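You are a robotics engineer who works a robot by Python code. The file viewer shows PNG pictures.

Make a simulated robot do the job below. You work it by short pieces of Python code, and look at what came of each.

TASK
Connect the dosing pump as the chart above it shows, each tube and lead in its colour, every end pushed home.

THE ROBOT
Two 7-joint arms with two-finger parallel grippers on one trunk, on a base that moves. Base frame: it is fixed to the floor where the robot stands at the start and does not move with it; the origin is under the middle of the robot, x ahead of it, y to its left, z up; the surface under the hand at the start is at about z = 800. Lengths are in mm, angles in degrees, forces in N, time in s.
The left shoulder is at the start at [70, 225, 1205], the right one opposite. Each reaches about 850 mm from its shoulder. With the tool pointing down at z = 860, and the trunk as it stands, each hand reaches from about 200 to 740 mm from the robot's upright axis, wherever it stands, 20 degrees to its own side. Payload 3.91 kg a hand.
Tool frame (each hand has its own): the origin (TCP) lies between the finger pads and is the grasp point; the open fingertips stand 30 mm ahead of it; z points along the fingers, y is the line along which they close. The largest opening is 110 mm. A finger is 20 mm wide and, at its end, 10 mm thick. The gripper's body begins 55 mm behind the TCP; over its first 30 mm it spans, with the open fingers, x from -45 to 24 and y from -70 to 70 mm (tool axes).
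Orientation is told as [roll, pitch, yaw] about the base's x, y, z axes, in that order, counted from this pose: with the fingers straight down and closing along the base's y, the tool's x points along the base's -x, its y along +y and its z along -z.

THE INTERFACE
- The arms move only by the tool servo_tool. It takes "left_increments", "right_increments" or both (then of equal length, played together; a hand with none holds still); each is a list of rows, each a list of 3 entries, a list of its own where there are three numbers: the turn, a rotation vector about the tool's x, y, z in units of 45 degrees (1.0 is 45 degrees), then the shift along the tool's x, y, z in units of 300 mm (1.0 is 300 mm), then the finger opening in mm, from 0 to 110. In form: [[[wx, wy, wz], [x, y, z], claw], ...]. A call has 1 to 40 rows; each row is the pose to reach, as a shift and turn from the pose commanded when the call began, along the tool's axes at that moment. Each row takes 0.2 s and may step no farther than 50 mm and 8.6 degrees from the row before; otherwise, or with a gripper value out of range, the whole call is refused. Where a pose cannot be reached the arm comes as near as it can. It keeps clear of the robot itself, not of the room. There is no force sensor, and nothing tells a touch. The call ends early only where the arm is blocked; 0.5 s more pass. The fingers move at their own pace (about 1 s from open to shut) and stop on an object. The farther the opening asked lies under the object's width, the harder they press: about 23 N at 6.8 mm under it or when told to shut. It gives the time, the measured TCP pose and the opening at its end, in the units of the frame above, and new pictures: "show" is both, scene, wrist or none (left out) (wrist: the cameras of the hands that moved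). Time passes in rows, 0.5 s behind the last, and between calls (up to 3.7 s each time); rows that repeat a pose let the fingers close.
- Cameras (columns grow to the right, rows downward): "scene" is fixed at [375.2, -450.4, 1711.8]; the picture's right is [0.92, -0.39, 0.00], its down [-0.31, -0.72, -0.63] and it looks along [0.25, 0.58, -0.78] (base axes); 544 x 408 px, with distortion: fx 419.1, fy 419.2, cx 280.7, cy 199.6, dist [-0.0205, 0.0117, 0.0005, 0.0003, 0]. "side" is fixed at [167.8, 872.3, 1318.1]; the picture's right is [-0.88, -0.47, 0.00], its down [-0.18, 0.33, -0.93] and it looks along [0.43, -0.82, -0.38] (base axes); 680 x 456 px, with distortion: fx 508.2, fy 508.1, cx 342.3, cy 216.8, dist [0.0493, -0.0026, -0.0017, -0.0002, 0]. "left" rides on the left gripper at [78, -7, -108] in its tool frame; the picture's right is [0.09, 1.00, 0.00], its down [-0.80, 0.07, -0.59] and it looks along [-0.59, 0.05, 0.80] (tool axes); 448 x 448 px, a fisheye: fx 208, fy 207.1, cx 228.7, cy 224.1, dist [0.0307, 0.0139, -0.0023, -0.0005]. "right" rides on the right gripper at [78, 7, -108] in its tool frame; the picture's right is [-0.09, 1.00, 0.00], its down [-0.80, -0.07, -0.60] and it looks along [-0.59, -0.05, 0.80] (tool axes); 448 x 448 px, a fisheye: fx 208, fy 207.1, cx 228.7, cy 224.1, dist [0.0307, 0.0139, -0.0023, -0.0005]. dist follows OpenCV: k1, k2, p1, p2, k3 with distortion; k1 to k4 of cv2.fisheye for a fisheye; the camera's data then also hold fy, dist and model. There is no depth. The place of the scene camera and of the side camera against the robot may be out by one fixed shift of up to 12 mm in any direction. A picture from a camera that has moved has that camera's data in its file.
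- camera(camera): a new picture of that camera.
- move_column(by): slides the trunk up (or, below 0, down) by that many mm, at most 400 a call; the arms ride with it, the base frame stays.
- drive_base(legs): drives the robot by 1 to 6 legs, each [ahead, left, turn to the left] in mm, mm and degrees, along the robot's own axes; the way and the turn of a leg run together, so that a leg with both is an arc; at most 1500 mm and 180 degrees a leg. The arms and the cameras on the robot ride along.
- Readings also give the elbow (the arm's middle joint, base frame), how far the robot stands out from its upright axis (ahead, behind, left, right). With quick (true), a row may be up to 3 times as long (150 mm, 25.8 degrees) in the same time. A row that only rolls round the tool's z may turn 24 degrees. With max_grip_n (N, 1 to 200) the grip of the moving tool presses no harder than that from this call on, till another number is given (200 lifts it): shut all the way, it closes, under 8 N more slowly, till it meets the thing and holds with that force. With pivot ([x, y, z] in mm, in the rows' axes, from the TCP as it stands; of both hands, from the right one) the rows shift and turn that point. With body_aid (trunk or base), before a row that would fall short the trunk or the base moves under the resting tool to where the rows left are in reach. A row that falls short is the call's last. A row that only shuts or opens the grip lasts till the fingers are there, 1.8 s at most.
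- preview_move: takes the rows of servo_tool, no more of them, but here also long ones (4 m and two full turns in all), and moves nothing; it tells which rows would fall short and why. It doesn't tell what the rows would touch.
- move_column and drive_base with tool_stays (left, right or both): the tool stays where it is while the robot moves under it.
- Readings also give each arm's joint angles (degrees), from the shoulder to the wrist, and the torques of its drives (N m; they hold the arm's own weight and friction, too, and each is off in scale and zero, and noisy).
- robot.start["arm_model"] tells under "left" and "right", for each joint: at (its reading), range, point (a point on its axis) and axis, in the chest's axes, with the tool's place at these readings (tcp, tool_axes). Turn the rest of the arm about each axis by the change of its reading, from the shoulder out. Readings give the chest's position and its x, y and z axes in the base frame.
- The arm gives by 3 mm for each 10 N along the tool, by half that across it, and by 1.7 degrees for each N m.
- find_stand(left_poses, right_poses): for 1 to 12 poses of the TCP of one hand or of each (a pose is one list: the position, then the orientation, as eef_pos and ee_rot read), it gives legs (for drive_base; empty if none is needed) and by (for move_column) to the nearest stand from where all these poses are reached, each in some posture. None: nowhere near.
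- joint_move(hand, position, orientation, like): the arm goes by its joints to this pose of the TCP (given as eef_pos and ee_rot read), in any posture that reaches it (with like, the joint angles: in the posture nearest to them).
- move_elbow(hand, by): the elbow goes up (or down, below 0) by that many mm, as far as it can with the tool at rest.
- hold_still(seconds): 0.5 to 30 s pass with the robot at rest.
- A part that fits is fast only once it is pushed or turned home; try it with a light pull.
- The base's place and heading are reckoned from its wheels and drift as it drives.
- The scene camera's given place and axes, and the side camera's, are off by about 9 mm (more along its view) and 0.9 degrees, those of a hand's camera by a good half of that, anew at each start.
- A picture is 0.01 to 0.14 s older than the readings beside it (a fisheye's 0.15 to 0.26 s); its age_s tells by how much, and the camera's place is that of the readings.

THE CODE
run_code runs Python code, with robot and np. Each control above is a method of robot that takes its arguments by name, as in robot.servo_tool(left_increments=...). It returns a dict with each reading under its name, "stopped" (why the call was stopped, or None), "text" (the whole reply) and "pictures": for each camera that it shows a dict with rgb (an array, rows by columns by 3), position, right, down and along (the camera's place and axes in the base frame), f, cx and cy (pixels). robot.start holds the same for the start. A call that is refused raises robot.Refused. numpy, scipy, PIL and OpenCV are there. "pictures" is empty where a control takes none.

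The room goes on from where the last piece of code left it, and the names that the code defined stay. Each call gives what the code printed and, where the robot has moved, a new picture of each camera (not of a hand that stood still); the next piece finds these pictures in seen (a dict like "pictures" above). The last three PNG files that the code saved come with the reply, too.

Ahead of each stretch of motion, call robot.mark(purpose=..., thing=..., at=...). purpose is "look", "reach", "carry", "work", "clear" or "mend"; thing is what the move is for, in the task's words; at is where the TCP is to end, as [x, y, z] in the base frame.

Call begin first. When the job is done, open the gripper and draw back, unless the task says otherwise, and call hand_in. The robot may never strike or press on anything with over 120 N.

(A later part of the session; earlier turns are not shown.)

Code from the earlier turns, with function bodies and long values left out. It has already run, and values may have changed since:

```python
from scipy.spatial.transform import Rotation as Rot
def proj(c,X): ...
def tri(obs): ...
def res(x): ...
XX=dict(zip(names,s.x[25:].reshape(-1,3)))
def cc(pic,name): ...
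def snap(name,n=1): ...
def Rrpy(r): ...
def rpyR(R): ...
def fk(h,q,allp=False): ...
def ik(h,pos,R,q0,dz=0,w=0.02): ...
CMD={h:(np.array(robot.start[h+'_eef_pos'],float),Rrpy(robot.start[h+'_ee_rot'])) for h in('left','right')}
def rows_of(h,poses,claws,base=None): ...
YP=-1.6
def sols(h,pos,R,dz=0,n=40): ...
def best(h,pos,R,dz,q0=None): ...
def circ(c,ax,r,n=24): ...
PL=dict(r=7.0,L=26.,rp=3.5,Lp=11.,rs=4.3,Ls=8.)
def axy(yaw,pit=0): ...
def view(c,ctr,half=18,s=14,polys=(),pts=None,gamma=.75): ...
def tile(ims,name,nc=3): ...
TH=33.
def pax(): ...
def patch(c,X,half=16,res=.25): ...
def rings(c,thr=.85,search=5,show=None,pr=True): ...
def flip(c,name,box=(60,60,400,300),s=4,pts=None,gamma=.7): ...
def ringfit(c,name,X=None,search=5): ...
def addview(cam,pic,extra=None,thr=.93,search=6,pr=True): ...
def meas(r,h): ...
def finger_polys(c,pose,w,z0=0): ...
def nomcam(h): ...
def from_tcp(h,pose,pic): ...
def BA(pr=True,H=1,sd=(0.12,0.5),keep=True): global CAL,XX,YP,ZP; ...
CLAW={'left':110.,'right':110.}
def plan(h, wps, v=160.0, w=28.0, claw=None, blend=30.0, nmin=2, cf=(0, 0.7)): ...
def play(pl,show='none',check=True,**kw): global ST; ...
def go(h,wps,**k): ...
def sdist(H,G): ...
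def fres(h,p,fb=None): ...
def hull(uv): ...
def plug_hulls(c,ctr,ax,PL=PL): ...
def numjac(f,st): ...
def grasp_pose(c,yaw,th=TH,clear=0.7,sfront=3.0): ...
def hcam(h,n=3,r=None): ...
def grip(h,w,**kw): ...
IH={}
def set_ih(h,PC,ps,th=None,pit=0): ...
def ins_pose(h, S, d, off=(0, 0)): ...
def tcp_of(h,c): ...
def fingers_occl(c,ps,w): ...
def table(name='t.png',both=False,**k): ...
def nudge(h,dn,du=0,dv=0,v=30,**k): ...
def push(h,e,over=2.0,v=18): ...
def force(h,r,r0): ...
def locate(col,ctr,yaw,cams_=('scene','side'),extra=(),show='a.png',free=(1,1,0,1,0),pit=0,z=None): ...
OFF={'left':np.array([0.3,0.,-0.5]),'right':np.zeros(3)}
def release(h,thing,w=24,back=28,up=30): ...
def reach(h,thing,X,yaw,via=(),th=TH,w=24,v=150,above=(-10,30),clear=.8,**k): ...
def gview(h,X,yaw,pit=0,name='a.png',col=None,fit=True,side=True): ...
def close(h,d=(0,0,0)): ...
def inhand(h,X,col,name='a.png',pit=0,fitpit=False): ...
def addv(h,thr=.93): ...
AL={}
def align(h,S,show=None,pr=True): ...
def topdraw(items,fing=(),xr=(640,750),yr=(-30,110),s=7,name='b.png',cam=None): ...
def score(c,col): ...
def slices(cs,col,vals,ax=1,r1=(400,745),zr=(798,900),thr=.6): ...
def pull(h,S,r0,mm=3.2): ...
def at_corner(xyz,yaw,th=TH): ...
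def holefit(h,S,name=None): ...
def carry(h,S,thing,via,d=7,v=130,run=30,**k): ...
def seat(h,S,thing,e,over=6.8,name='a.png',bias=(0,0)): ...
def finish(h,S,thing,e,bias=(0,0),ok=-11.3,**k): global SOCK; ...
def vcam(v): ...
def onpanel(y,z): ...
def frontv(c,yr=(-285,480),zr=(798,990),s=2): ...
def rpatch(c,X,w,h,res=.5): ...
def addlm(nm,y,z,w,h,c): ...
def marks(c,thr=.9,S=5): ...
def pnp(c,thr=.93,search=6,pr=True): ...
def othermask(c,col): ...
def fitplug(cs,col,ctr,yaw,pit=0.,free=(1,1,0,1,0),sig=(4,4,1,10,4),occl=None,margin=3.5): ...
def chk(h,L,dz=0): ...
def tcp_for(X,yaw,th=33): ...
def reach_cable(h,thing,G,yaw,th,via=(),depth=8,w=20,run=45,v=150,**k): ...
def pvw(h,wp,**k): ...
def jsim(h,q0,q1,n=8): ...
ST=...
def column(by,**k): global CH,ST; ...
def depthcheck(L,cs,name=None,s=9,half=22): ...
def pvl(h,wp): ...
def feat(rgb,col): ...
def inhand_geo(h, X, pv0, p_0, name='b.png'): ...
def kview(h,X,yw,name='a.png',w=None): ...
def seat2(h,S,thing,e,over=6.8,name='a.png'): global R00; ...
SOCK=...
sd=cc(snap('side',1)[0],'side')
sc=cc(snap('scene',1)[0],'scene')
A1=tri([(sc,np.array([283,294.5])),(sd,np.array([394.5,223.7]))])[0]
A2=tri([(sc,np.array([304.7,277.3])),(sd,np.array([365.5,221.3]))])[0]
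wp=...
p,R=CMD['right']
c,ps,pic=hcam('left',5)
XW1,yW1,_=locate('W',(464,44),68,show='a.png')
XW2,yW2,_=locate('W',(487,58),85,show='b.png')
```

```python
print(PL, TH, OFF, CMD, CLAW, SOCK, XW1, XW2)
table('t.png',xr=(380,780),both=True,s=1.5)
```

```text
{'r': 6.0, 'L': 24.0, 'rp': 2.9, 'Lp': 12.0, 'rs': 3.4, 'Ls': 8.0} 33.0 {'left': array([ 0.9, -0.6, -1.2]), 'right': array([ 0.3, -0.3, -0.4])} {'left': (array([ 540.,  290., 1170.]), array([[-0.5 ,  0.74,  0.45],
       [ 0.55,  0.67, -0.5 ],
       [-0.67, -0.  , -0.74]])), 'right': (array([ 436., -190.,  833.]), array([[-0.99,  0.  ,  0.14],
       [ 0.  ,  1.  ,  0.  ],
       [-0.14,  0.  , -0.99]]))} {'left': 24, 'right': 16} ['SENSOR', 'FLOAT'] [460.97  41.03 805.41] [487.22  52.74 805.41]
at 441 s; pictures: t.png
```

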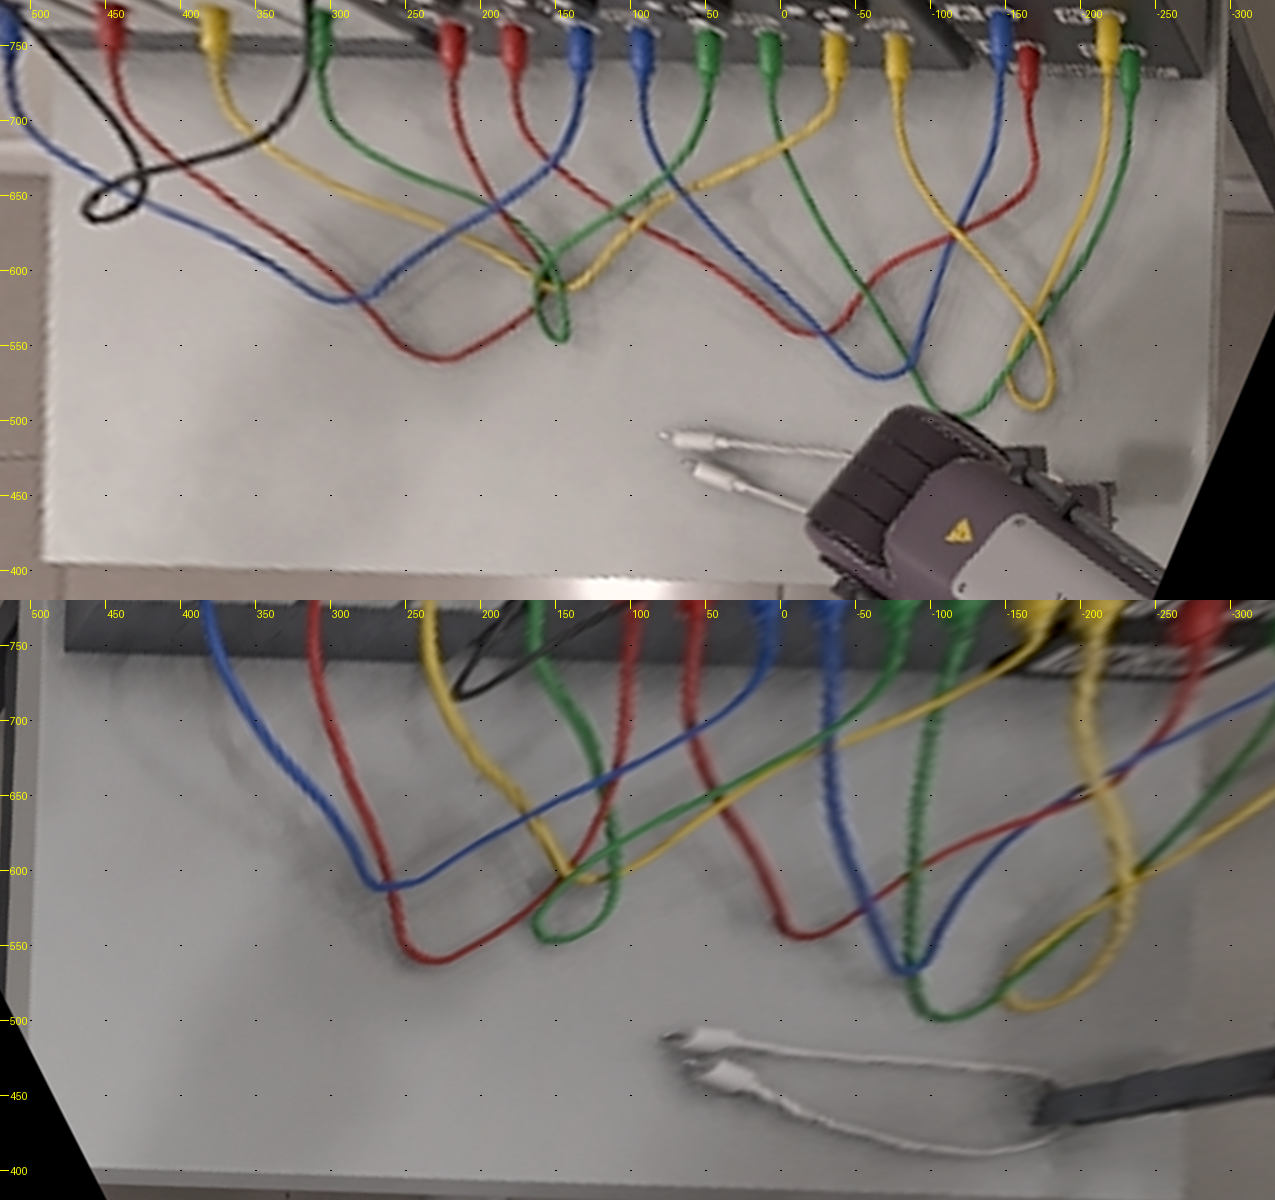

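```python
h='right'
sc=cc(snap('scene',6)[0],'scene'); sd=cc(snap('side',6)[0],'side')
cr,_,_=hcam('right',6); cl_,_,_=hcam('left',6)
try: cr=pnp(cr)
except Exception as e: print(e)
try: cl_=pnp(cl_)
except Exception as e: print(e)
PW=dict(PL); PW['rp']=1.75
XF=np.array([462,42,ZP]); XB=np.array([487,55,ZP])
ims=[]
for c in (sc,sd,cr,cl_):
    ims.append(view(c,(XF+XB)/2,half=22,s=13,polys=plug_hulls(c,XF,axy(70),PW)+plug_hulls(c,XB,axy(85),PW),gamma=1.3))
tile(ims,'a.png',2)
gp,gR=grasp_pose(XB,85,33,.8); print(gp)
print(pvl('right',[(np.array([440,-185,885.]),CMD[h][1]),(gp+axy(85)*-30+[0,0,40],gR),(gp,gR),(gp+[0,-20,80],gR),(np.array([600,-200,1000.]),Rrpy([0,-33,10])),(np.array([690,-246,985.]),Rrpy([0,-33,YP]))]))
```

```text
no landmarks
pnp ['lIN1', 'lCAL', 'lMAG'] res px [[0.09, -0.03], [-0.04, -0.01], [-0.03, 0.03]]
[485.63  39.33 830.82]
every row is in reach
at 441 s; pictures: scene, side, a.png
```

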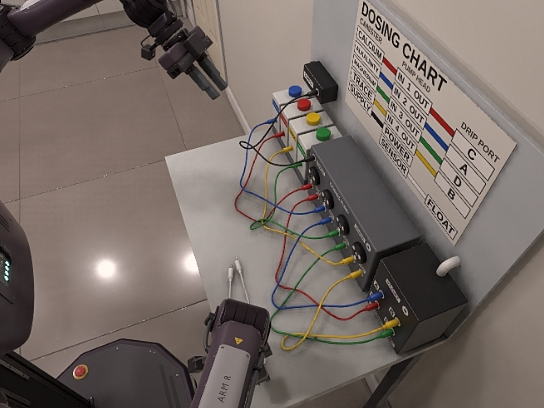

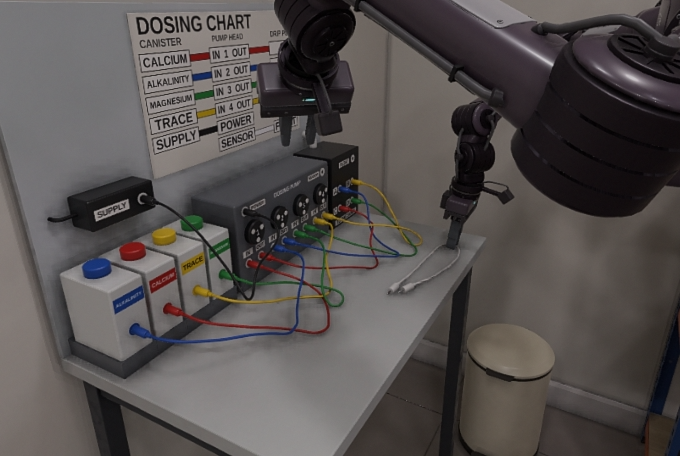

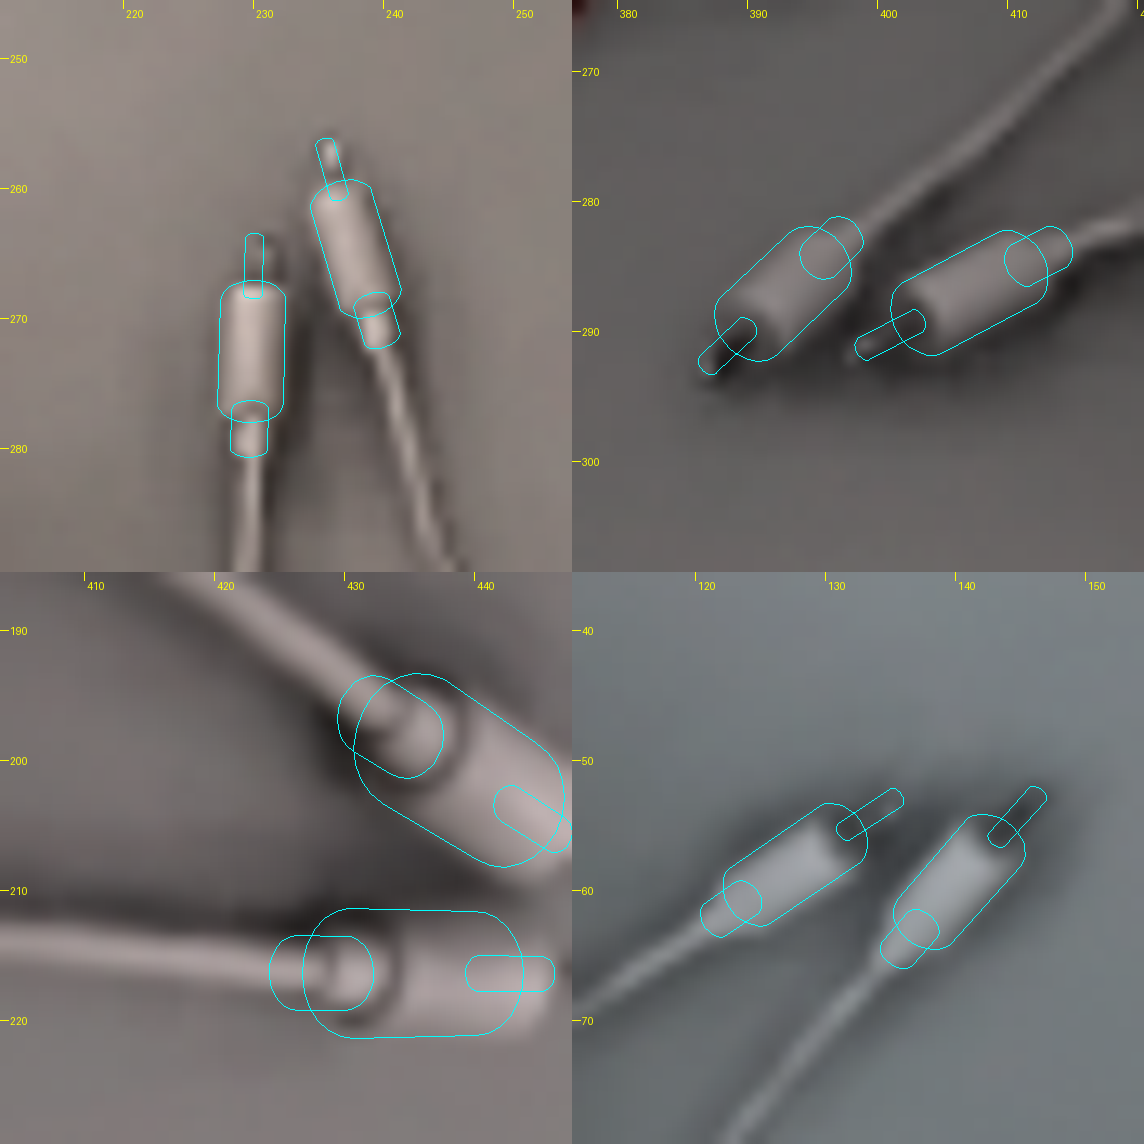

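```python
h='right'; OFF[h]=np.array([.5,-.5,-.6])
XB=np.array([487.2,55,ZP]); yb=85
gp,gR=grasp_pose(XB,yb,33,.9); gp=gp-OFF[h]+np.array([.5,0,0]); a=axy(yb)
robot.mark(purpose='reach',thing='white lead, plug for FLOAT',at=[float(x) for x in gp])
R0=CMD[h][1]
r=go(h,[(np.array([436,-189,885.]),R0),(gp-a*42+[0,0,42],gR),(gp-a*24+[0,0,4],gR),(gp,gR)],v=130,claw=17.5,blend=22,hold=1)
c,pv=kview(h,XB,yb)
```

```text
right t 446.4 at [487.   38.9 831.5] err [ 1.17 -0.93 -0.02] rot err [ 7.87 -0.7  -0.1 ] w 17.9 q [77, 22, -114, 83, -30, 5, 65]
no landmarks
vis-cmd [ 1.17 -0.93 -0.02] | tip over table 2.87 | plug centre ahead of tip 4.0, left 1.2
at 446 s; pictures: scene, right, side
```

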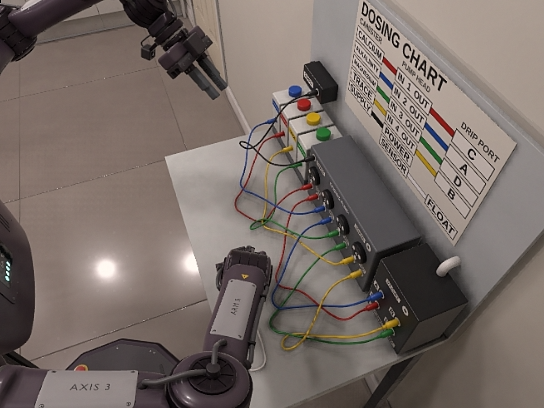

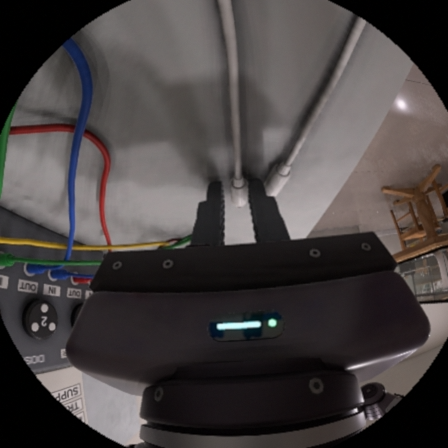

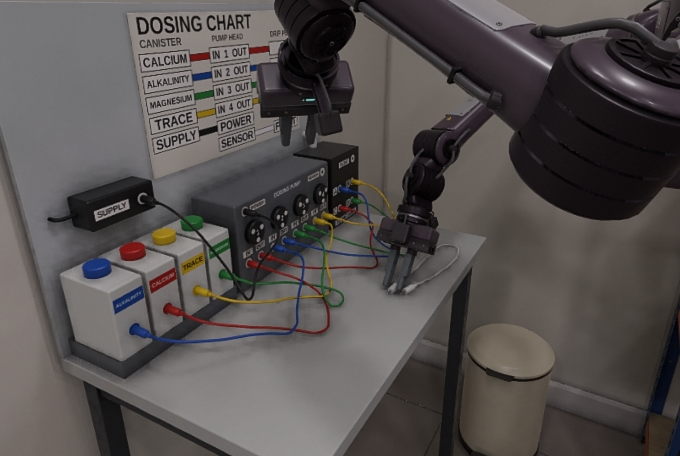

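```python
print(ST['text'])
am=robot.start['arm_model']['right']
try:
    print([(j['range']) for j in am['joints']])
except Exception as e:
    print(am)
c,pv=kview(h,XB,yb,name='b.png')
```

```text
time_s: 446.4
left_eef_pos: [539.9, 291.3, 1169.8]
left_ee_rot: [-0.1, -41.9, -48.0]
left_width: 23.7
left_joint angles: [68.8, 73.2, -45.4, 102.9, -74.8, 13.0, 73.9]
left_joint torques: [11.82, 3.47, 8.74, -0.03, 1.44, 0.16, -0.07]
left_elbow: [166.7, 505.3, 1249.5]
right_eef_pos: [487.0, 38.9, 831.5]
right_ee_rot: [0.0, -32.9, 84.9]
right_width: 17.9
right_joint angles: [76.7, 21.9, -113.8, 82.6, -29.9, 5.0, 65.0]
right_joint torques: [17.78, -1.86, 7.23, 1.52, 0.84, 0.04, -0.15]
right_elbow: [345.5, -317.7, 1200.3]
right joints allow a turn about the tool's z of: [170.0, -260.0]
trunk travel left (down, up): [-770.0, 170.0]
robot x, y, heading: [0.6, 0.3, -0.0]
stands out: [575.0, 265.0, 581.0, 396.0]
chest position: [4.9, 1.0, 1273.8]
chest axes: [[1.0, 0.0, -0.004], [0.0, 1.0, -0.0013], [0.004, 0.0013, 1.0]]
{'at': [161.66, -5.62, -133.1, 85.56, -38.49, 74.42, -171.08], 'range': [[-66.0, 170.0], [-23.0, 147.0], [-147.0, 147.0], [2.0, 144.0], [-84.0, 84.0], [-115.0, 115.0], [-172.0, 172.0]], 'point': [[66.8, -157.3, 0.1], [66.8, -227.3, -0.1], [94.7, -218.6, 85.1], [172.5, -183.9, 278.0], [362.7, 25.7, 238.7], [434.1, 37.0, 218.9], [434.4, 37.1, 163.9]], 'axis': [[0.0, -1.0, -0.0019], [0.95, 0.0006, -0.3122], [0.3107, 0.0962, 0.9456], [-0.7146, 0.6796, 0.1656], [0.2612, 0.0396, 0.9645], [-0.1554, 0.9879, 0.0015], [0.0043, 0.0022, -1.0]], 'slides': [False, False, False, False, False, False, False], 'tcp': [435.0, 37.4, 28.9], 'tool_axes': [[-1.0, -0.0003, -0.0043], [-0.0003, 1.0, 0.0022], [0.0043, 0.0022, -1.0]]}
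no landmarks
vis-cmd [ 1.17 -0.93 -0.02] | tip over table 2.87 | plug centre ahead of tip 4.0, left 1.2
at 446 s; pictures: none, as the robot has not moved
```

```python
R0=np.diag([-1.,1,-1])
p_,R_=meas(ST,h); print(np.degrees(Rot.from_matrix(R_@CMD[h][1].T).as_rotvec()), rpyR(CMD[h][1]))
c,pv=kview(h,XB,yb,name='b.png')
ims=[view(c,XB,half=34,s=12,polys=finger_polys(c,pv,ST[h+'_width']+2)+plug_hulls(c,XB,axy(yb),PW),gamma=.9),view(c,XB,half=34,s=12,gamma=.9)]
sd=cc(snap('side',6)[0],'side')
ims+=[view(sd,XB,half=24,s=17,polys=finger_polys(sd,pv,ST[h+'_width']+2)+plug_hulls(sd,XB,axy(yb),PW)+plug_hulls(sd,XF,axy(70),PW),gamma=.9),view(sd,XB,half=24,s=17,gamma=.9)]
tile(ims,'c.png',2)
```

```text
[-0.1   0.01 -0.1 ] [ -0. -33.  85.]
vis-cmd [ 0.53 -1.84 -1.11] | tip over table 0.38 | plug centre ahead of tip 9.1, left 0.6
at 446 s; pictures: c.png
```

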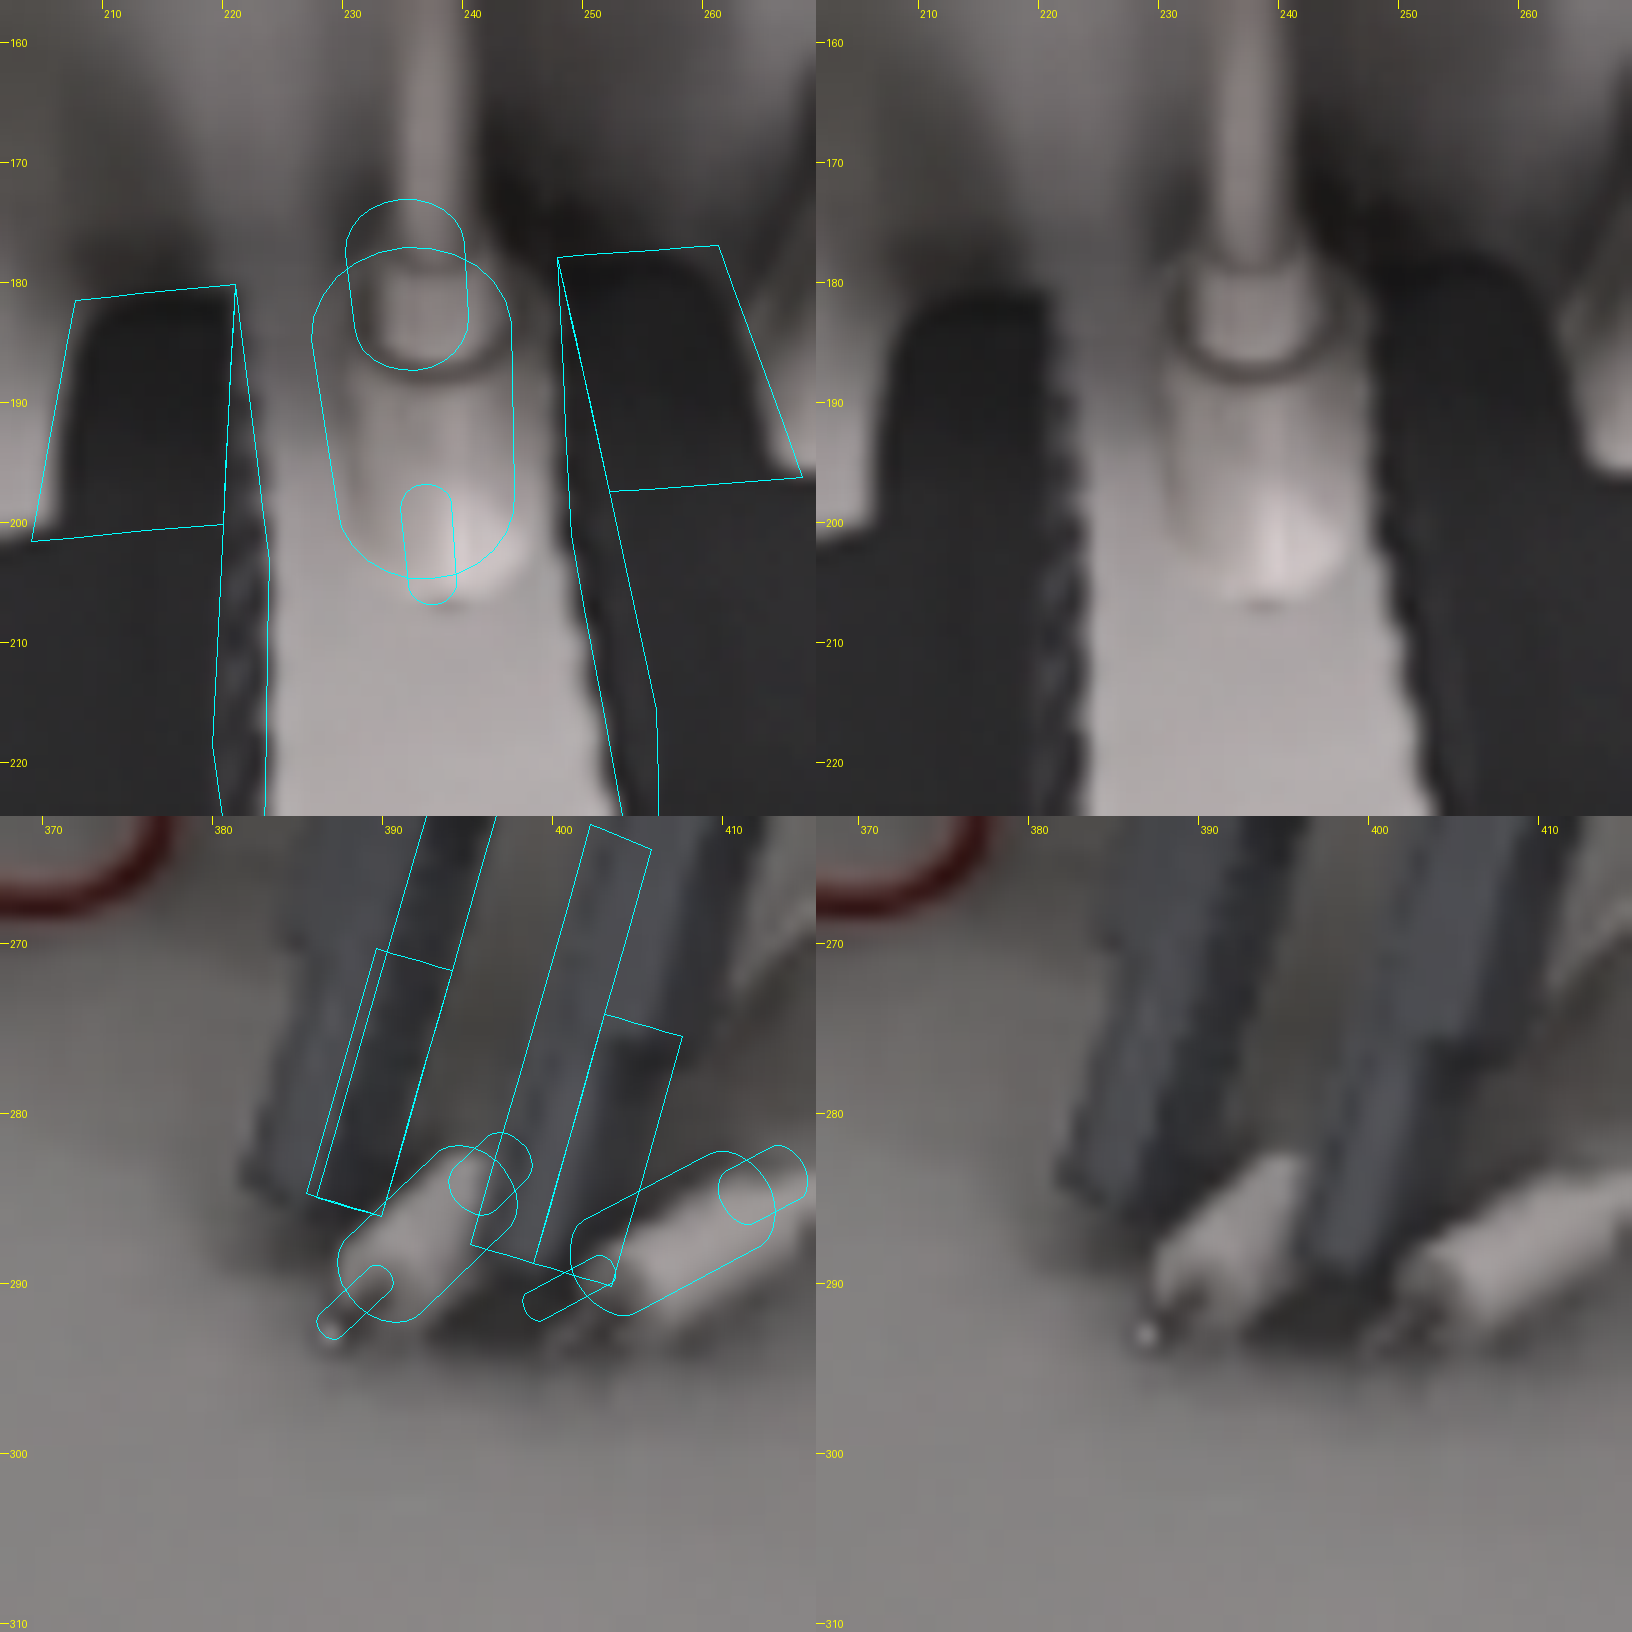

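```python
a=axy(yb); lf=np.array([-a[1],a[0],0]); pv0=pv; p_0=CMD[h][0].copy()
XB2=XB+a*1.2+lf*1.0
r=close(h,a*2.0+lf*1.2)
inhand_geo(h,XB2,pv0,p_0,name='b.png')
c,ps,pic=hcam(h,6); c=pnp(c); pw=tcp_of(h,c); ctr=pw[0]+pw[1]@IH[h][0]; ax=pw[1]@IH[h][1]
sd=cc(snap('side',6)[0],'side')
tile([view(c,ctr,half=26,s=14,polys=plug_hulls(c,ctr,ax,PW),gamma=.9),view(c,ctr,half=26,s=14,gamma=.9),view(sd,ctr,half=20,s=18,polys=plug_hulls(sd,ctr,ax,PW)+finger_polys(sd,pw,ST[h+'_width']+.5),gamma=.9),view(sd,ctr,half=20,s=18,gamma=.9)],'c.png',2)
```

```text
right t 447.1 at [483.2  41.5 830.7] err [-1.61 -0.43 -0.82] rot err [-0.08  0.18  0.01] w 11.8 q [77, 22, -114, 83, -30, 5, 65]
in hand [-0.04  0.   29.8 ] 32.88559339168891
pnp ['lOUT1', 'lIN2', 'lOUT2'] res px [[0.01, -0.06], [-0.01, 0.09], [0.0, -0.03]]
at 447 s; pictures: scene, right, side, b.png, c.png
```

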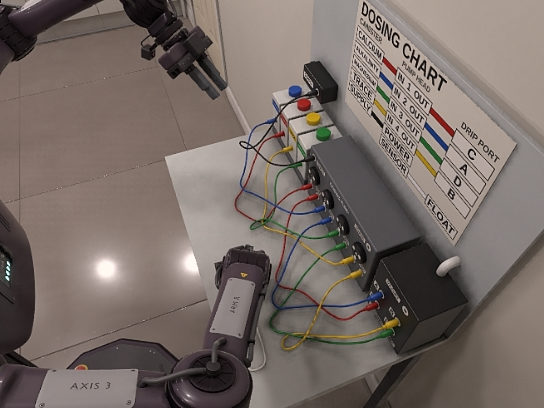

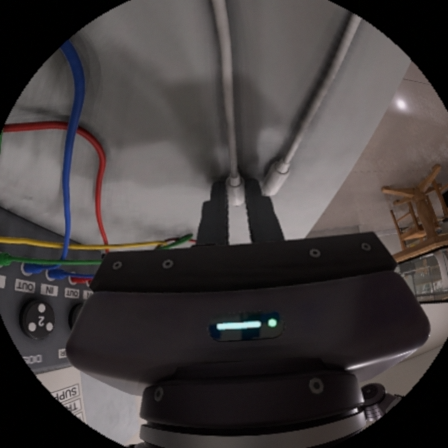

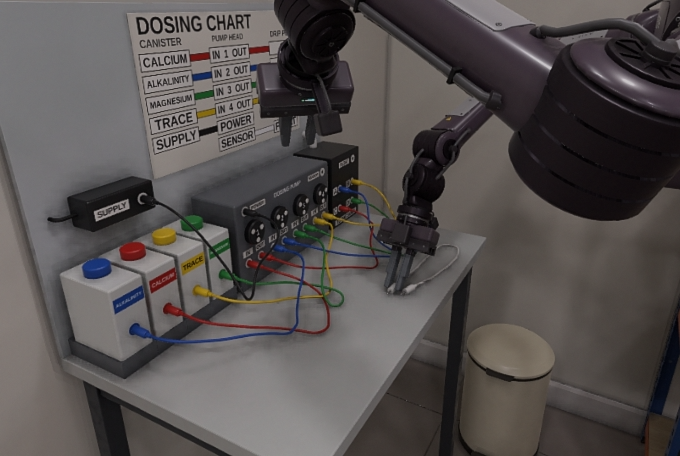

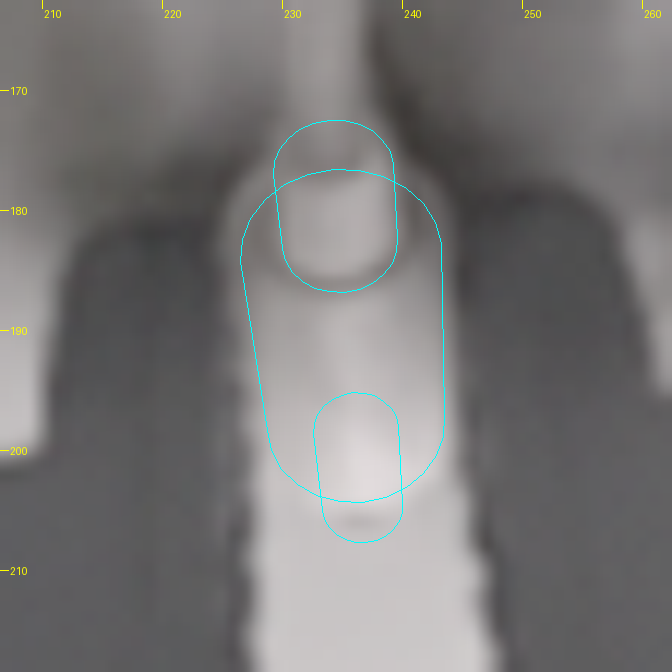

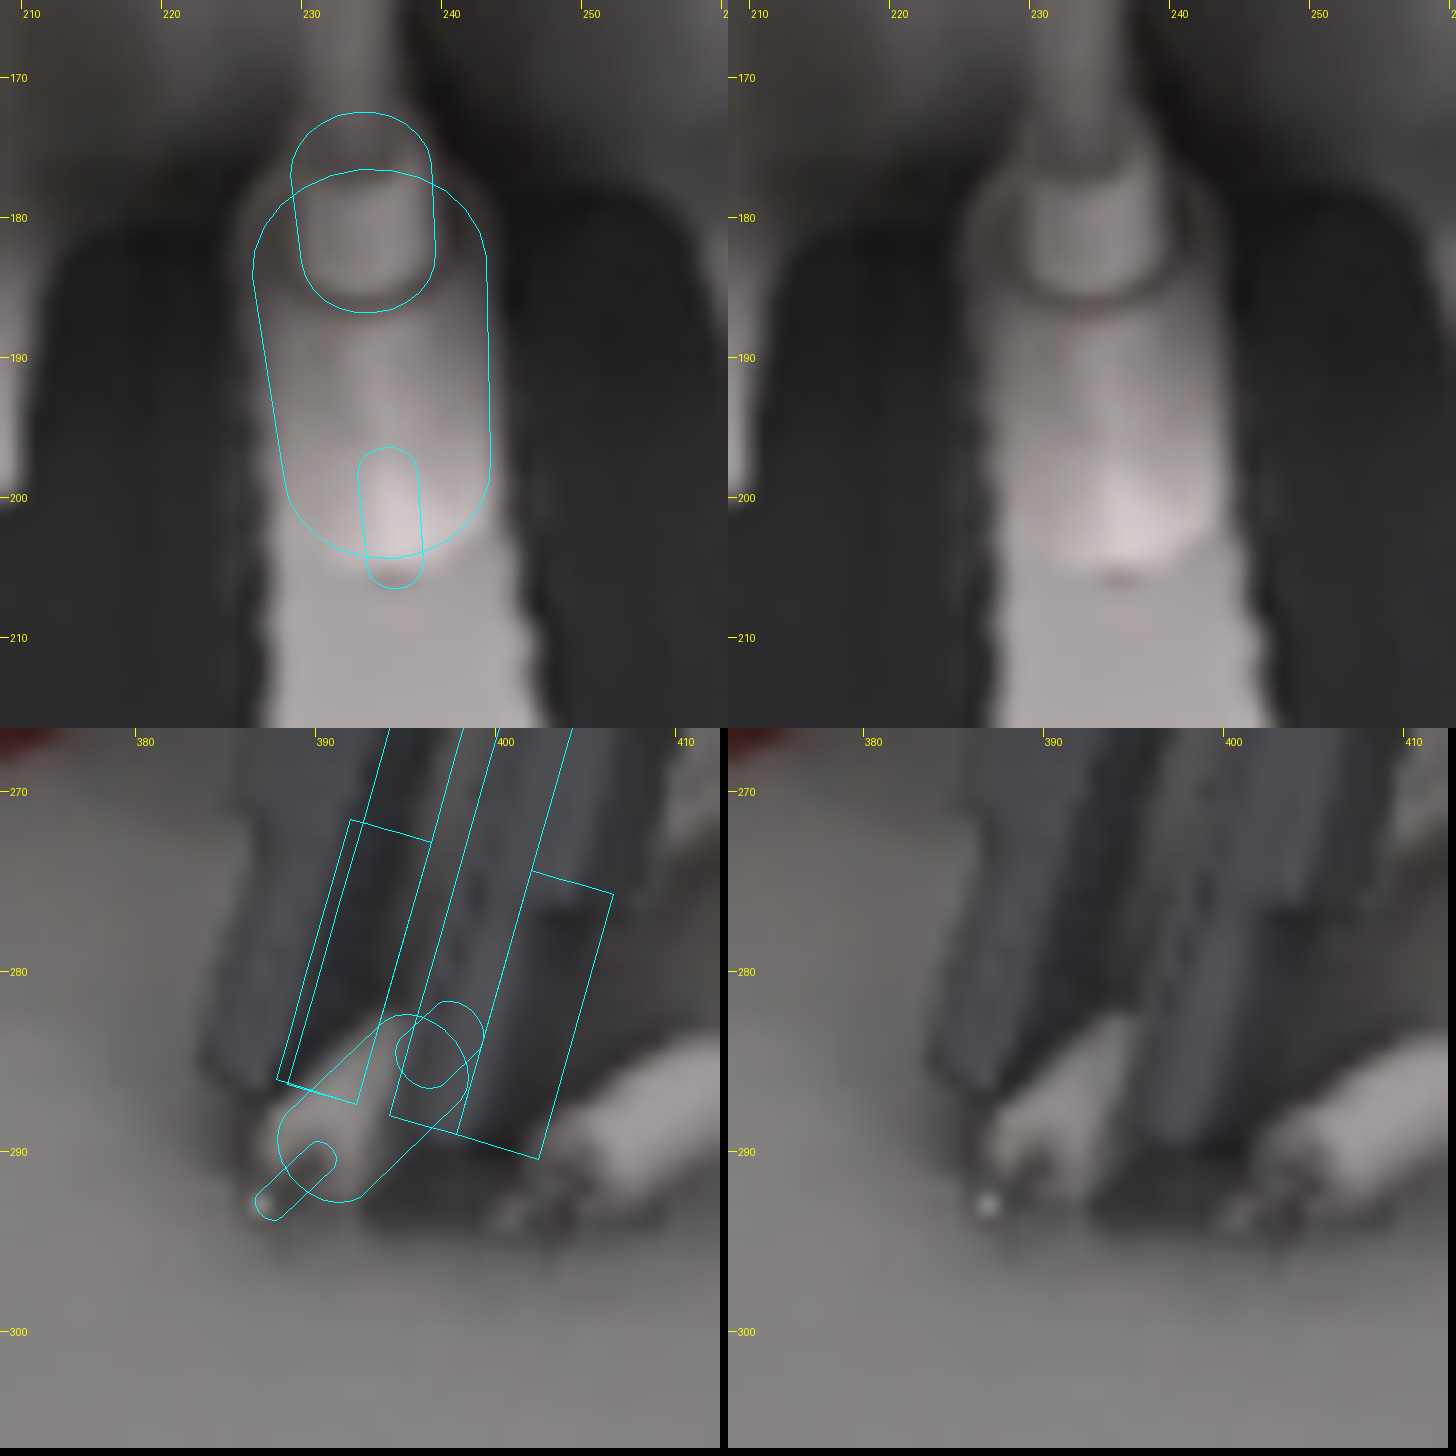

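View /workdir/runs/start0/c.png

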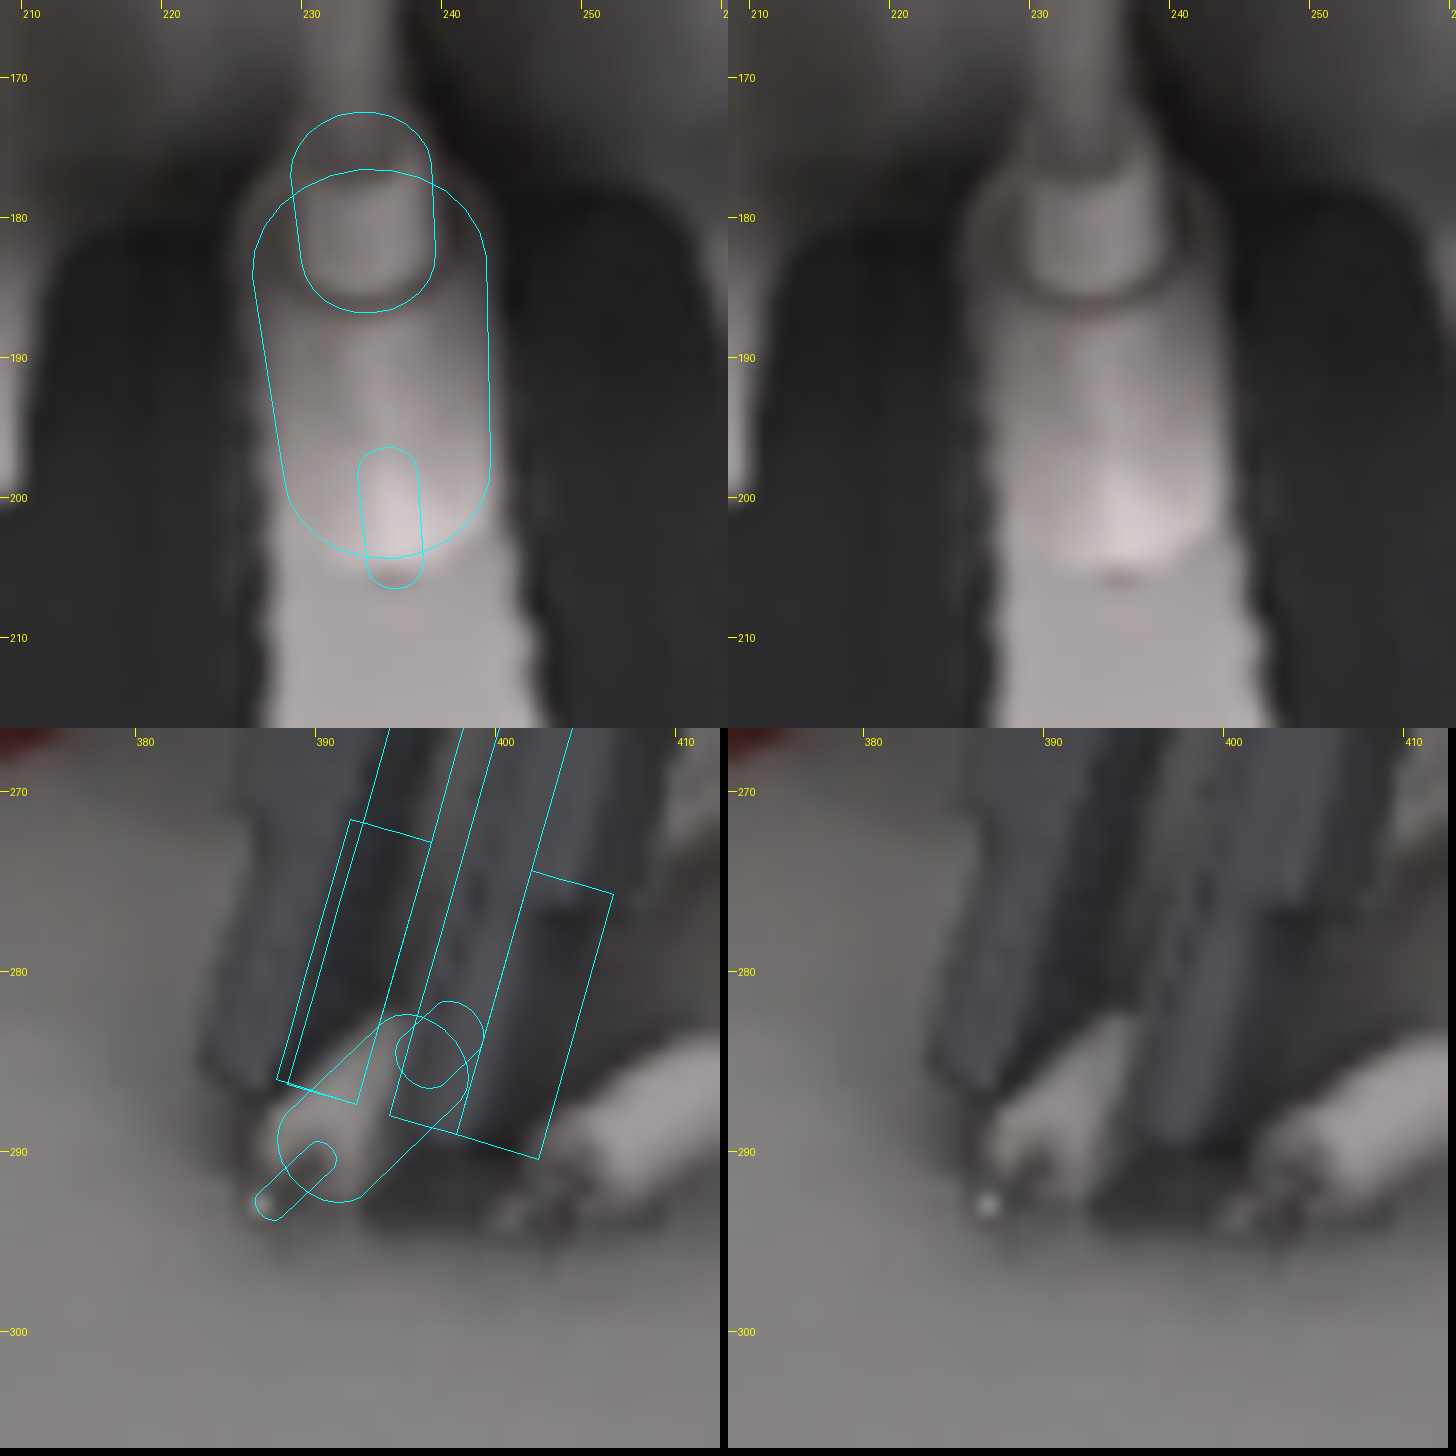

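```python
p=CMD[h][0].copy(); OFF[h]=np.array([.5,-.6,-.6])
via=[(p+np.array([3,-12,75]),Rrpy([0,-33,80])),(np.array([510,-50,1000.]),Rrpy([0,-33,52])),(np.array([570,-185,1015.]),Rrpy([0,-33,14]))]
r=carry(h,'FLOAT','white lead to FLOAT',via,d=8,v=140,run=32)
e=align(h,'FLOAT','a.png'); print(AL['n']); ho=holefit(h,'FLOAT')
```

```text
right t 452.8 at [ 678.6 -246.3  984.9] err [-0.15 -1.2   0.44] rot err [-0.25 -0.01 -0.13] w 11.8 q [89, 42, -101, 78, -52, -19, 125]
tip: before panel 8.61 left -0.30 up 0.09 | yaw err -0.15 pitch -0.06 | vis-cmd [-0.08 -0.63 -0.47]
['SENSOR', 'lOUT3', 'lOUT4', 'lA', 'lD', 's2', 'lSEN']
hole offset left 0.01 up -0.22 r 4.07 rms 7.0 n 1114
at 453 s; pictures: scene, right, side, a.png
```

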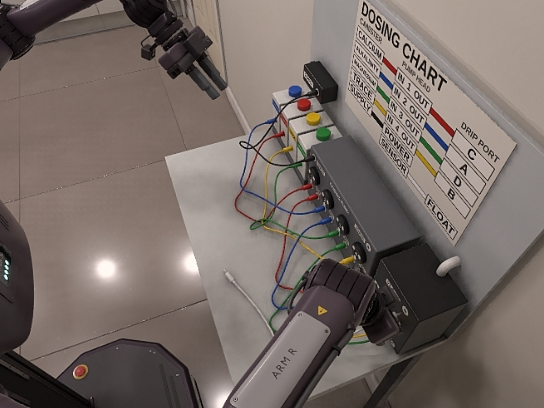

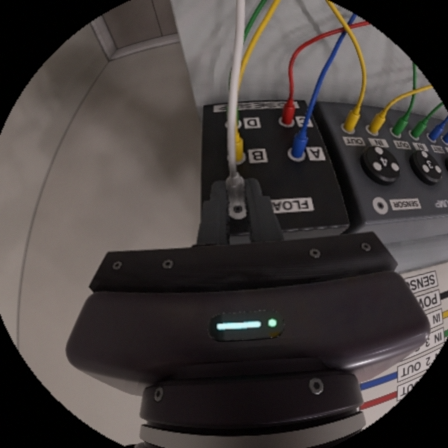

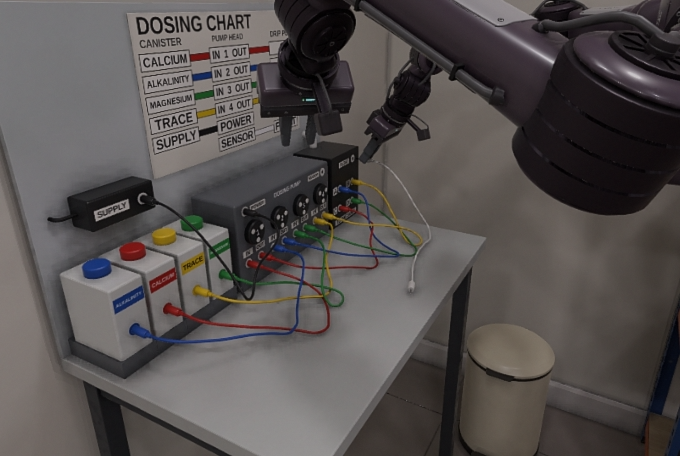

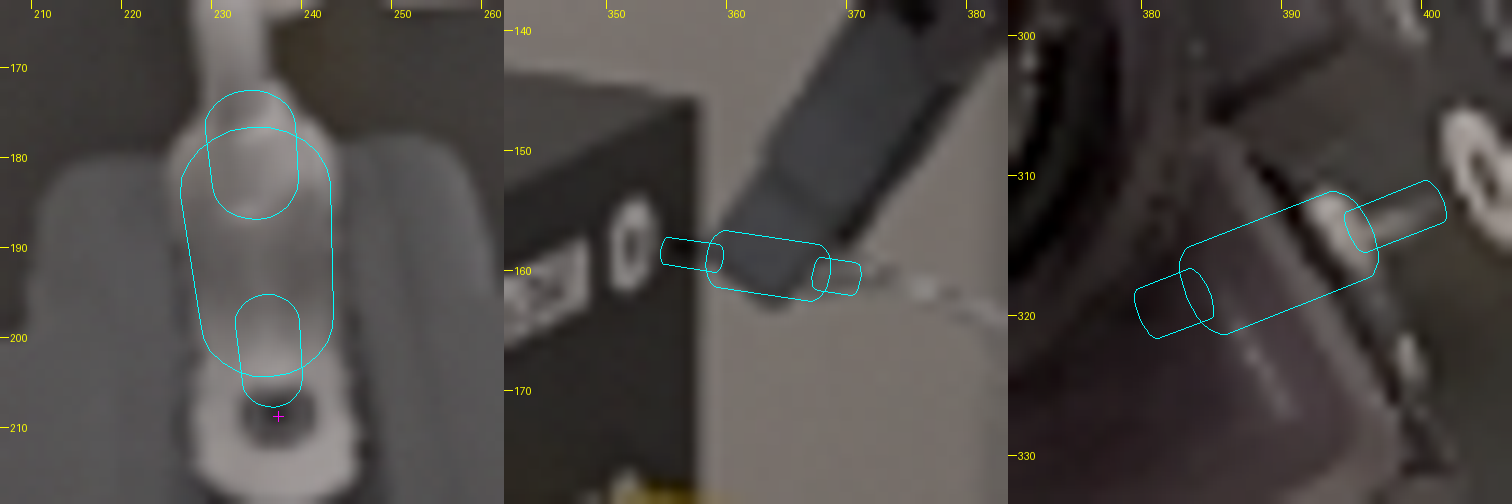

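```python
def pinview(h,S,name='b.png',n_=8):
    c=AL['c']; ctr=AL['ctr']; ax=AL['a']; tip=ctr+ax*20; ims=[]
    sd=cc(snap('side',n_)[0],'side'); sc=cc(snap('scene',n_)[0],'scene'); n,u,v=pax()
    for c_,hf,s in((sd,12,24),(sc,12,24),(c,18,16)):
        ims.append(view(c_,tip,half=hf,s=s,gamma=.6))
    for c_,hf,s in((sd,12,24),(sc,12,24),(c,18,16)):
        ims.append(view(c_,tip,half=hf,s=s,polys=plug_hulls(c_,ctr,ax,PW)+[proj(c_,circ(XX[S],n,3.5)),proj(c_,circ(XX[S],n,9.9))],gamma=.6))
    tile(ims,name,3)
pinview(h,'FLOAT')
```

```text
at 453 s; pictures: b.png
```

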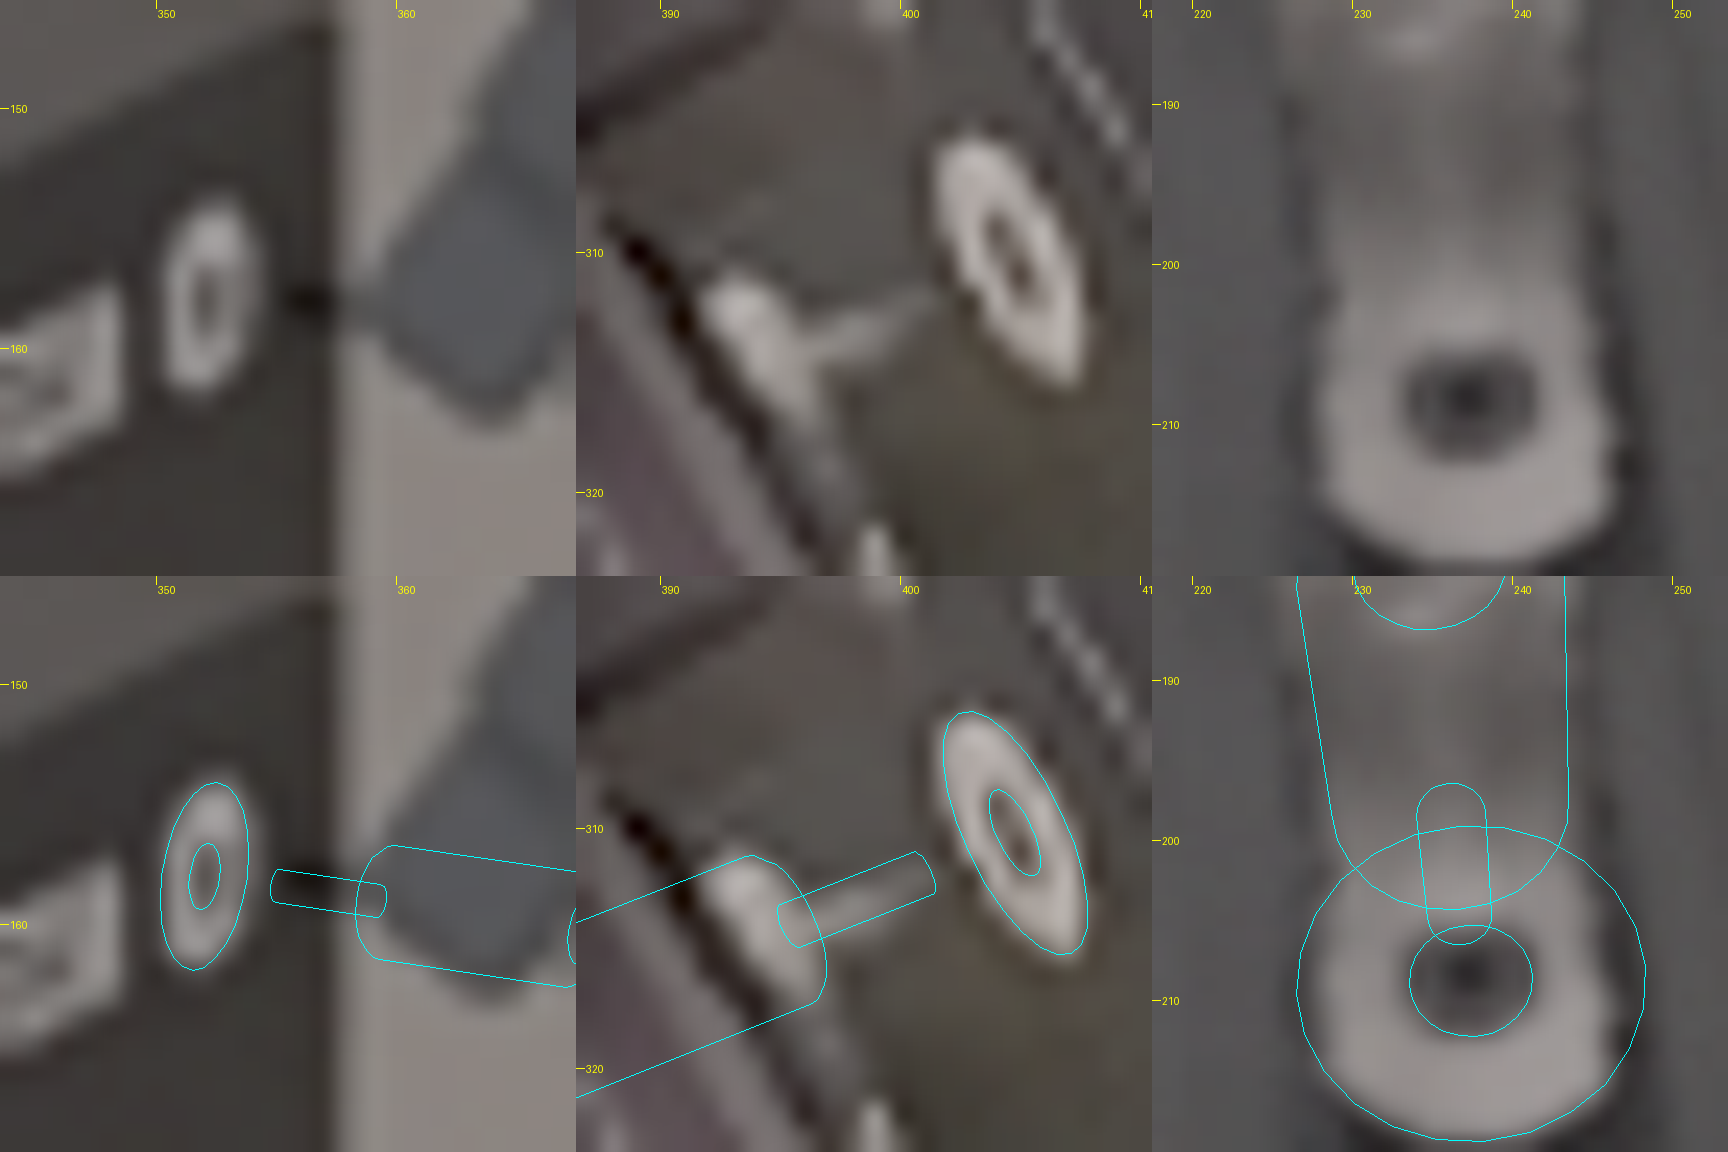

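```python
e_=e.copy(); e_[1]+=-.1; e_[2]+=.45
r0=ST; e1=seat2(h,'FLOAT','white lead in FLOAT',e_)
pinview(h,'FLOAT')
print(e1)
```

```text
right t 454.7 at [ 702.2 -245.7  985. ] err [-3.96 -0.12  1.08] rot err [-0.15  0.49  0.03] w 11.8 q [88, 38, -101, 70, -52, -16, 122]
push force [11.04  0.18 -2.53]
tip: before panel -12.81 left 0.14 up -0.90 | yaw err 0.07 pitch -0.65 | vis-cmd [-5.81 -0.59 -0.51]
[-12.81   0.14  -0.9 ]
at 455 s; pictures: scene, right, side, a.png, b.png
```

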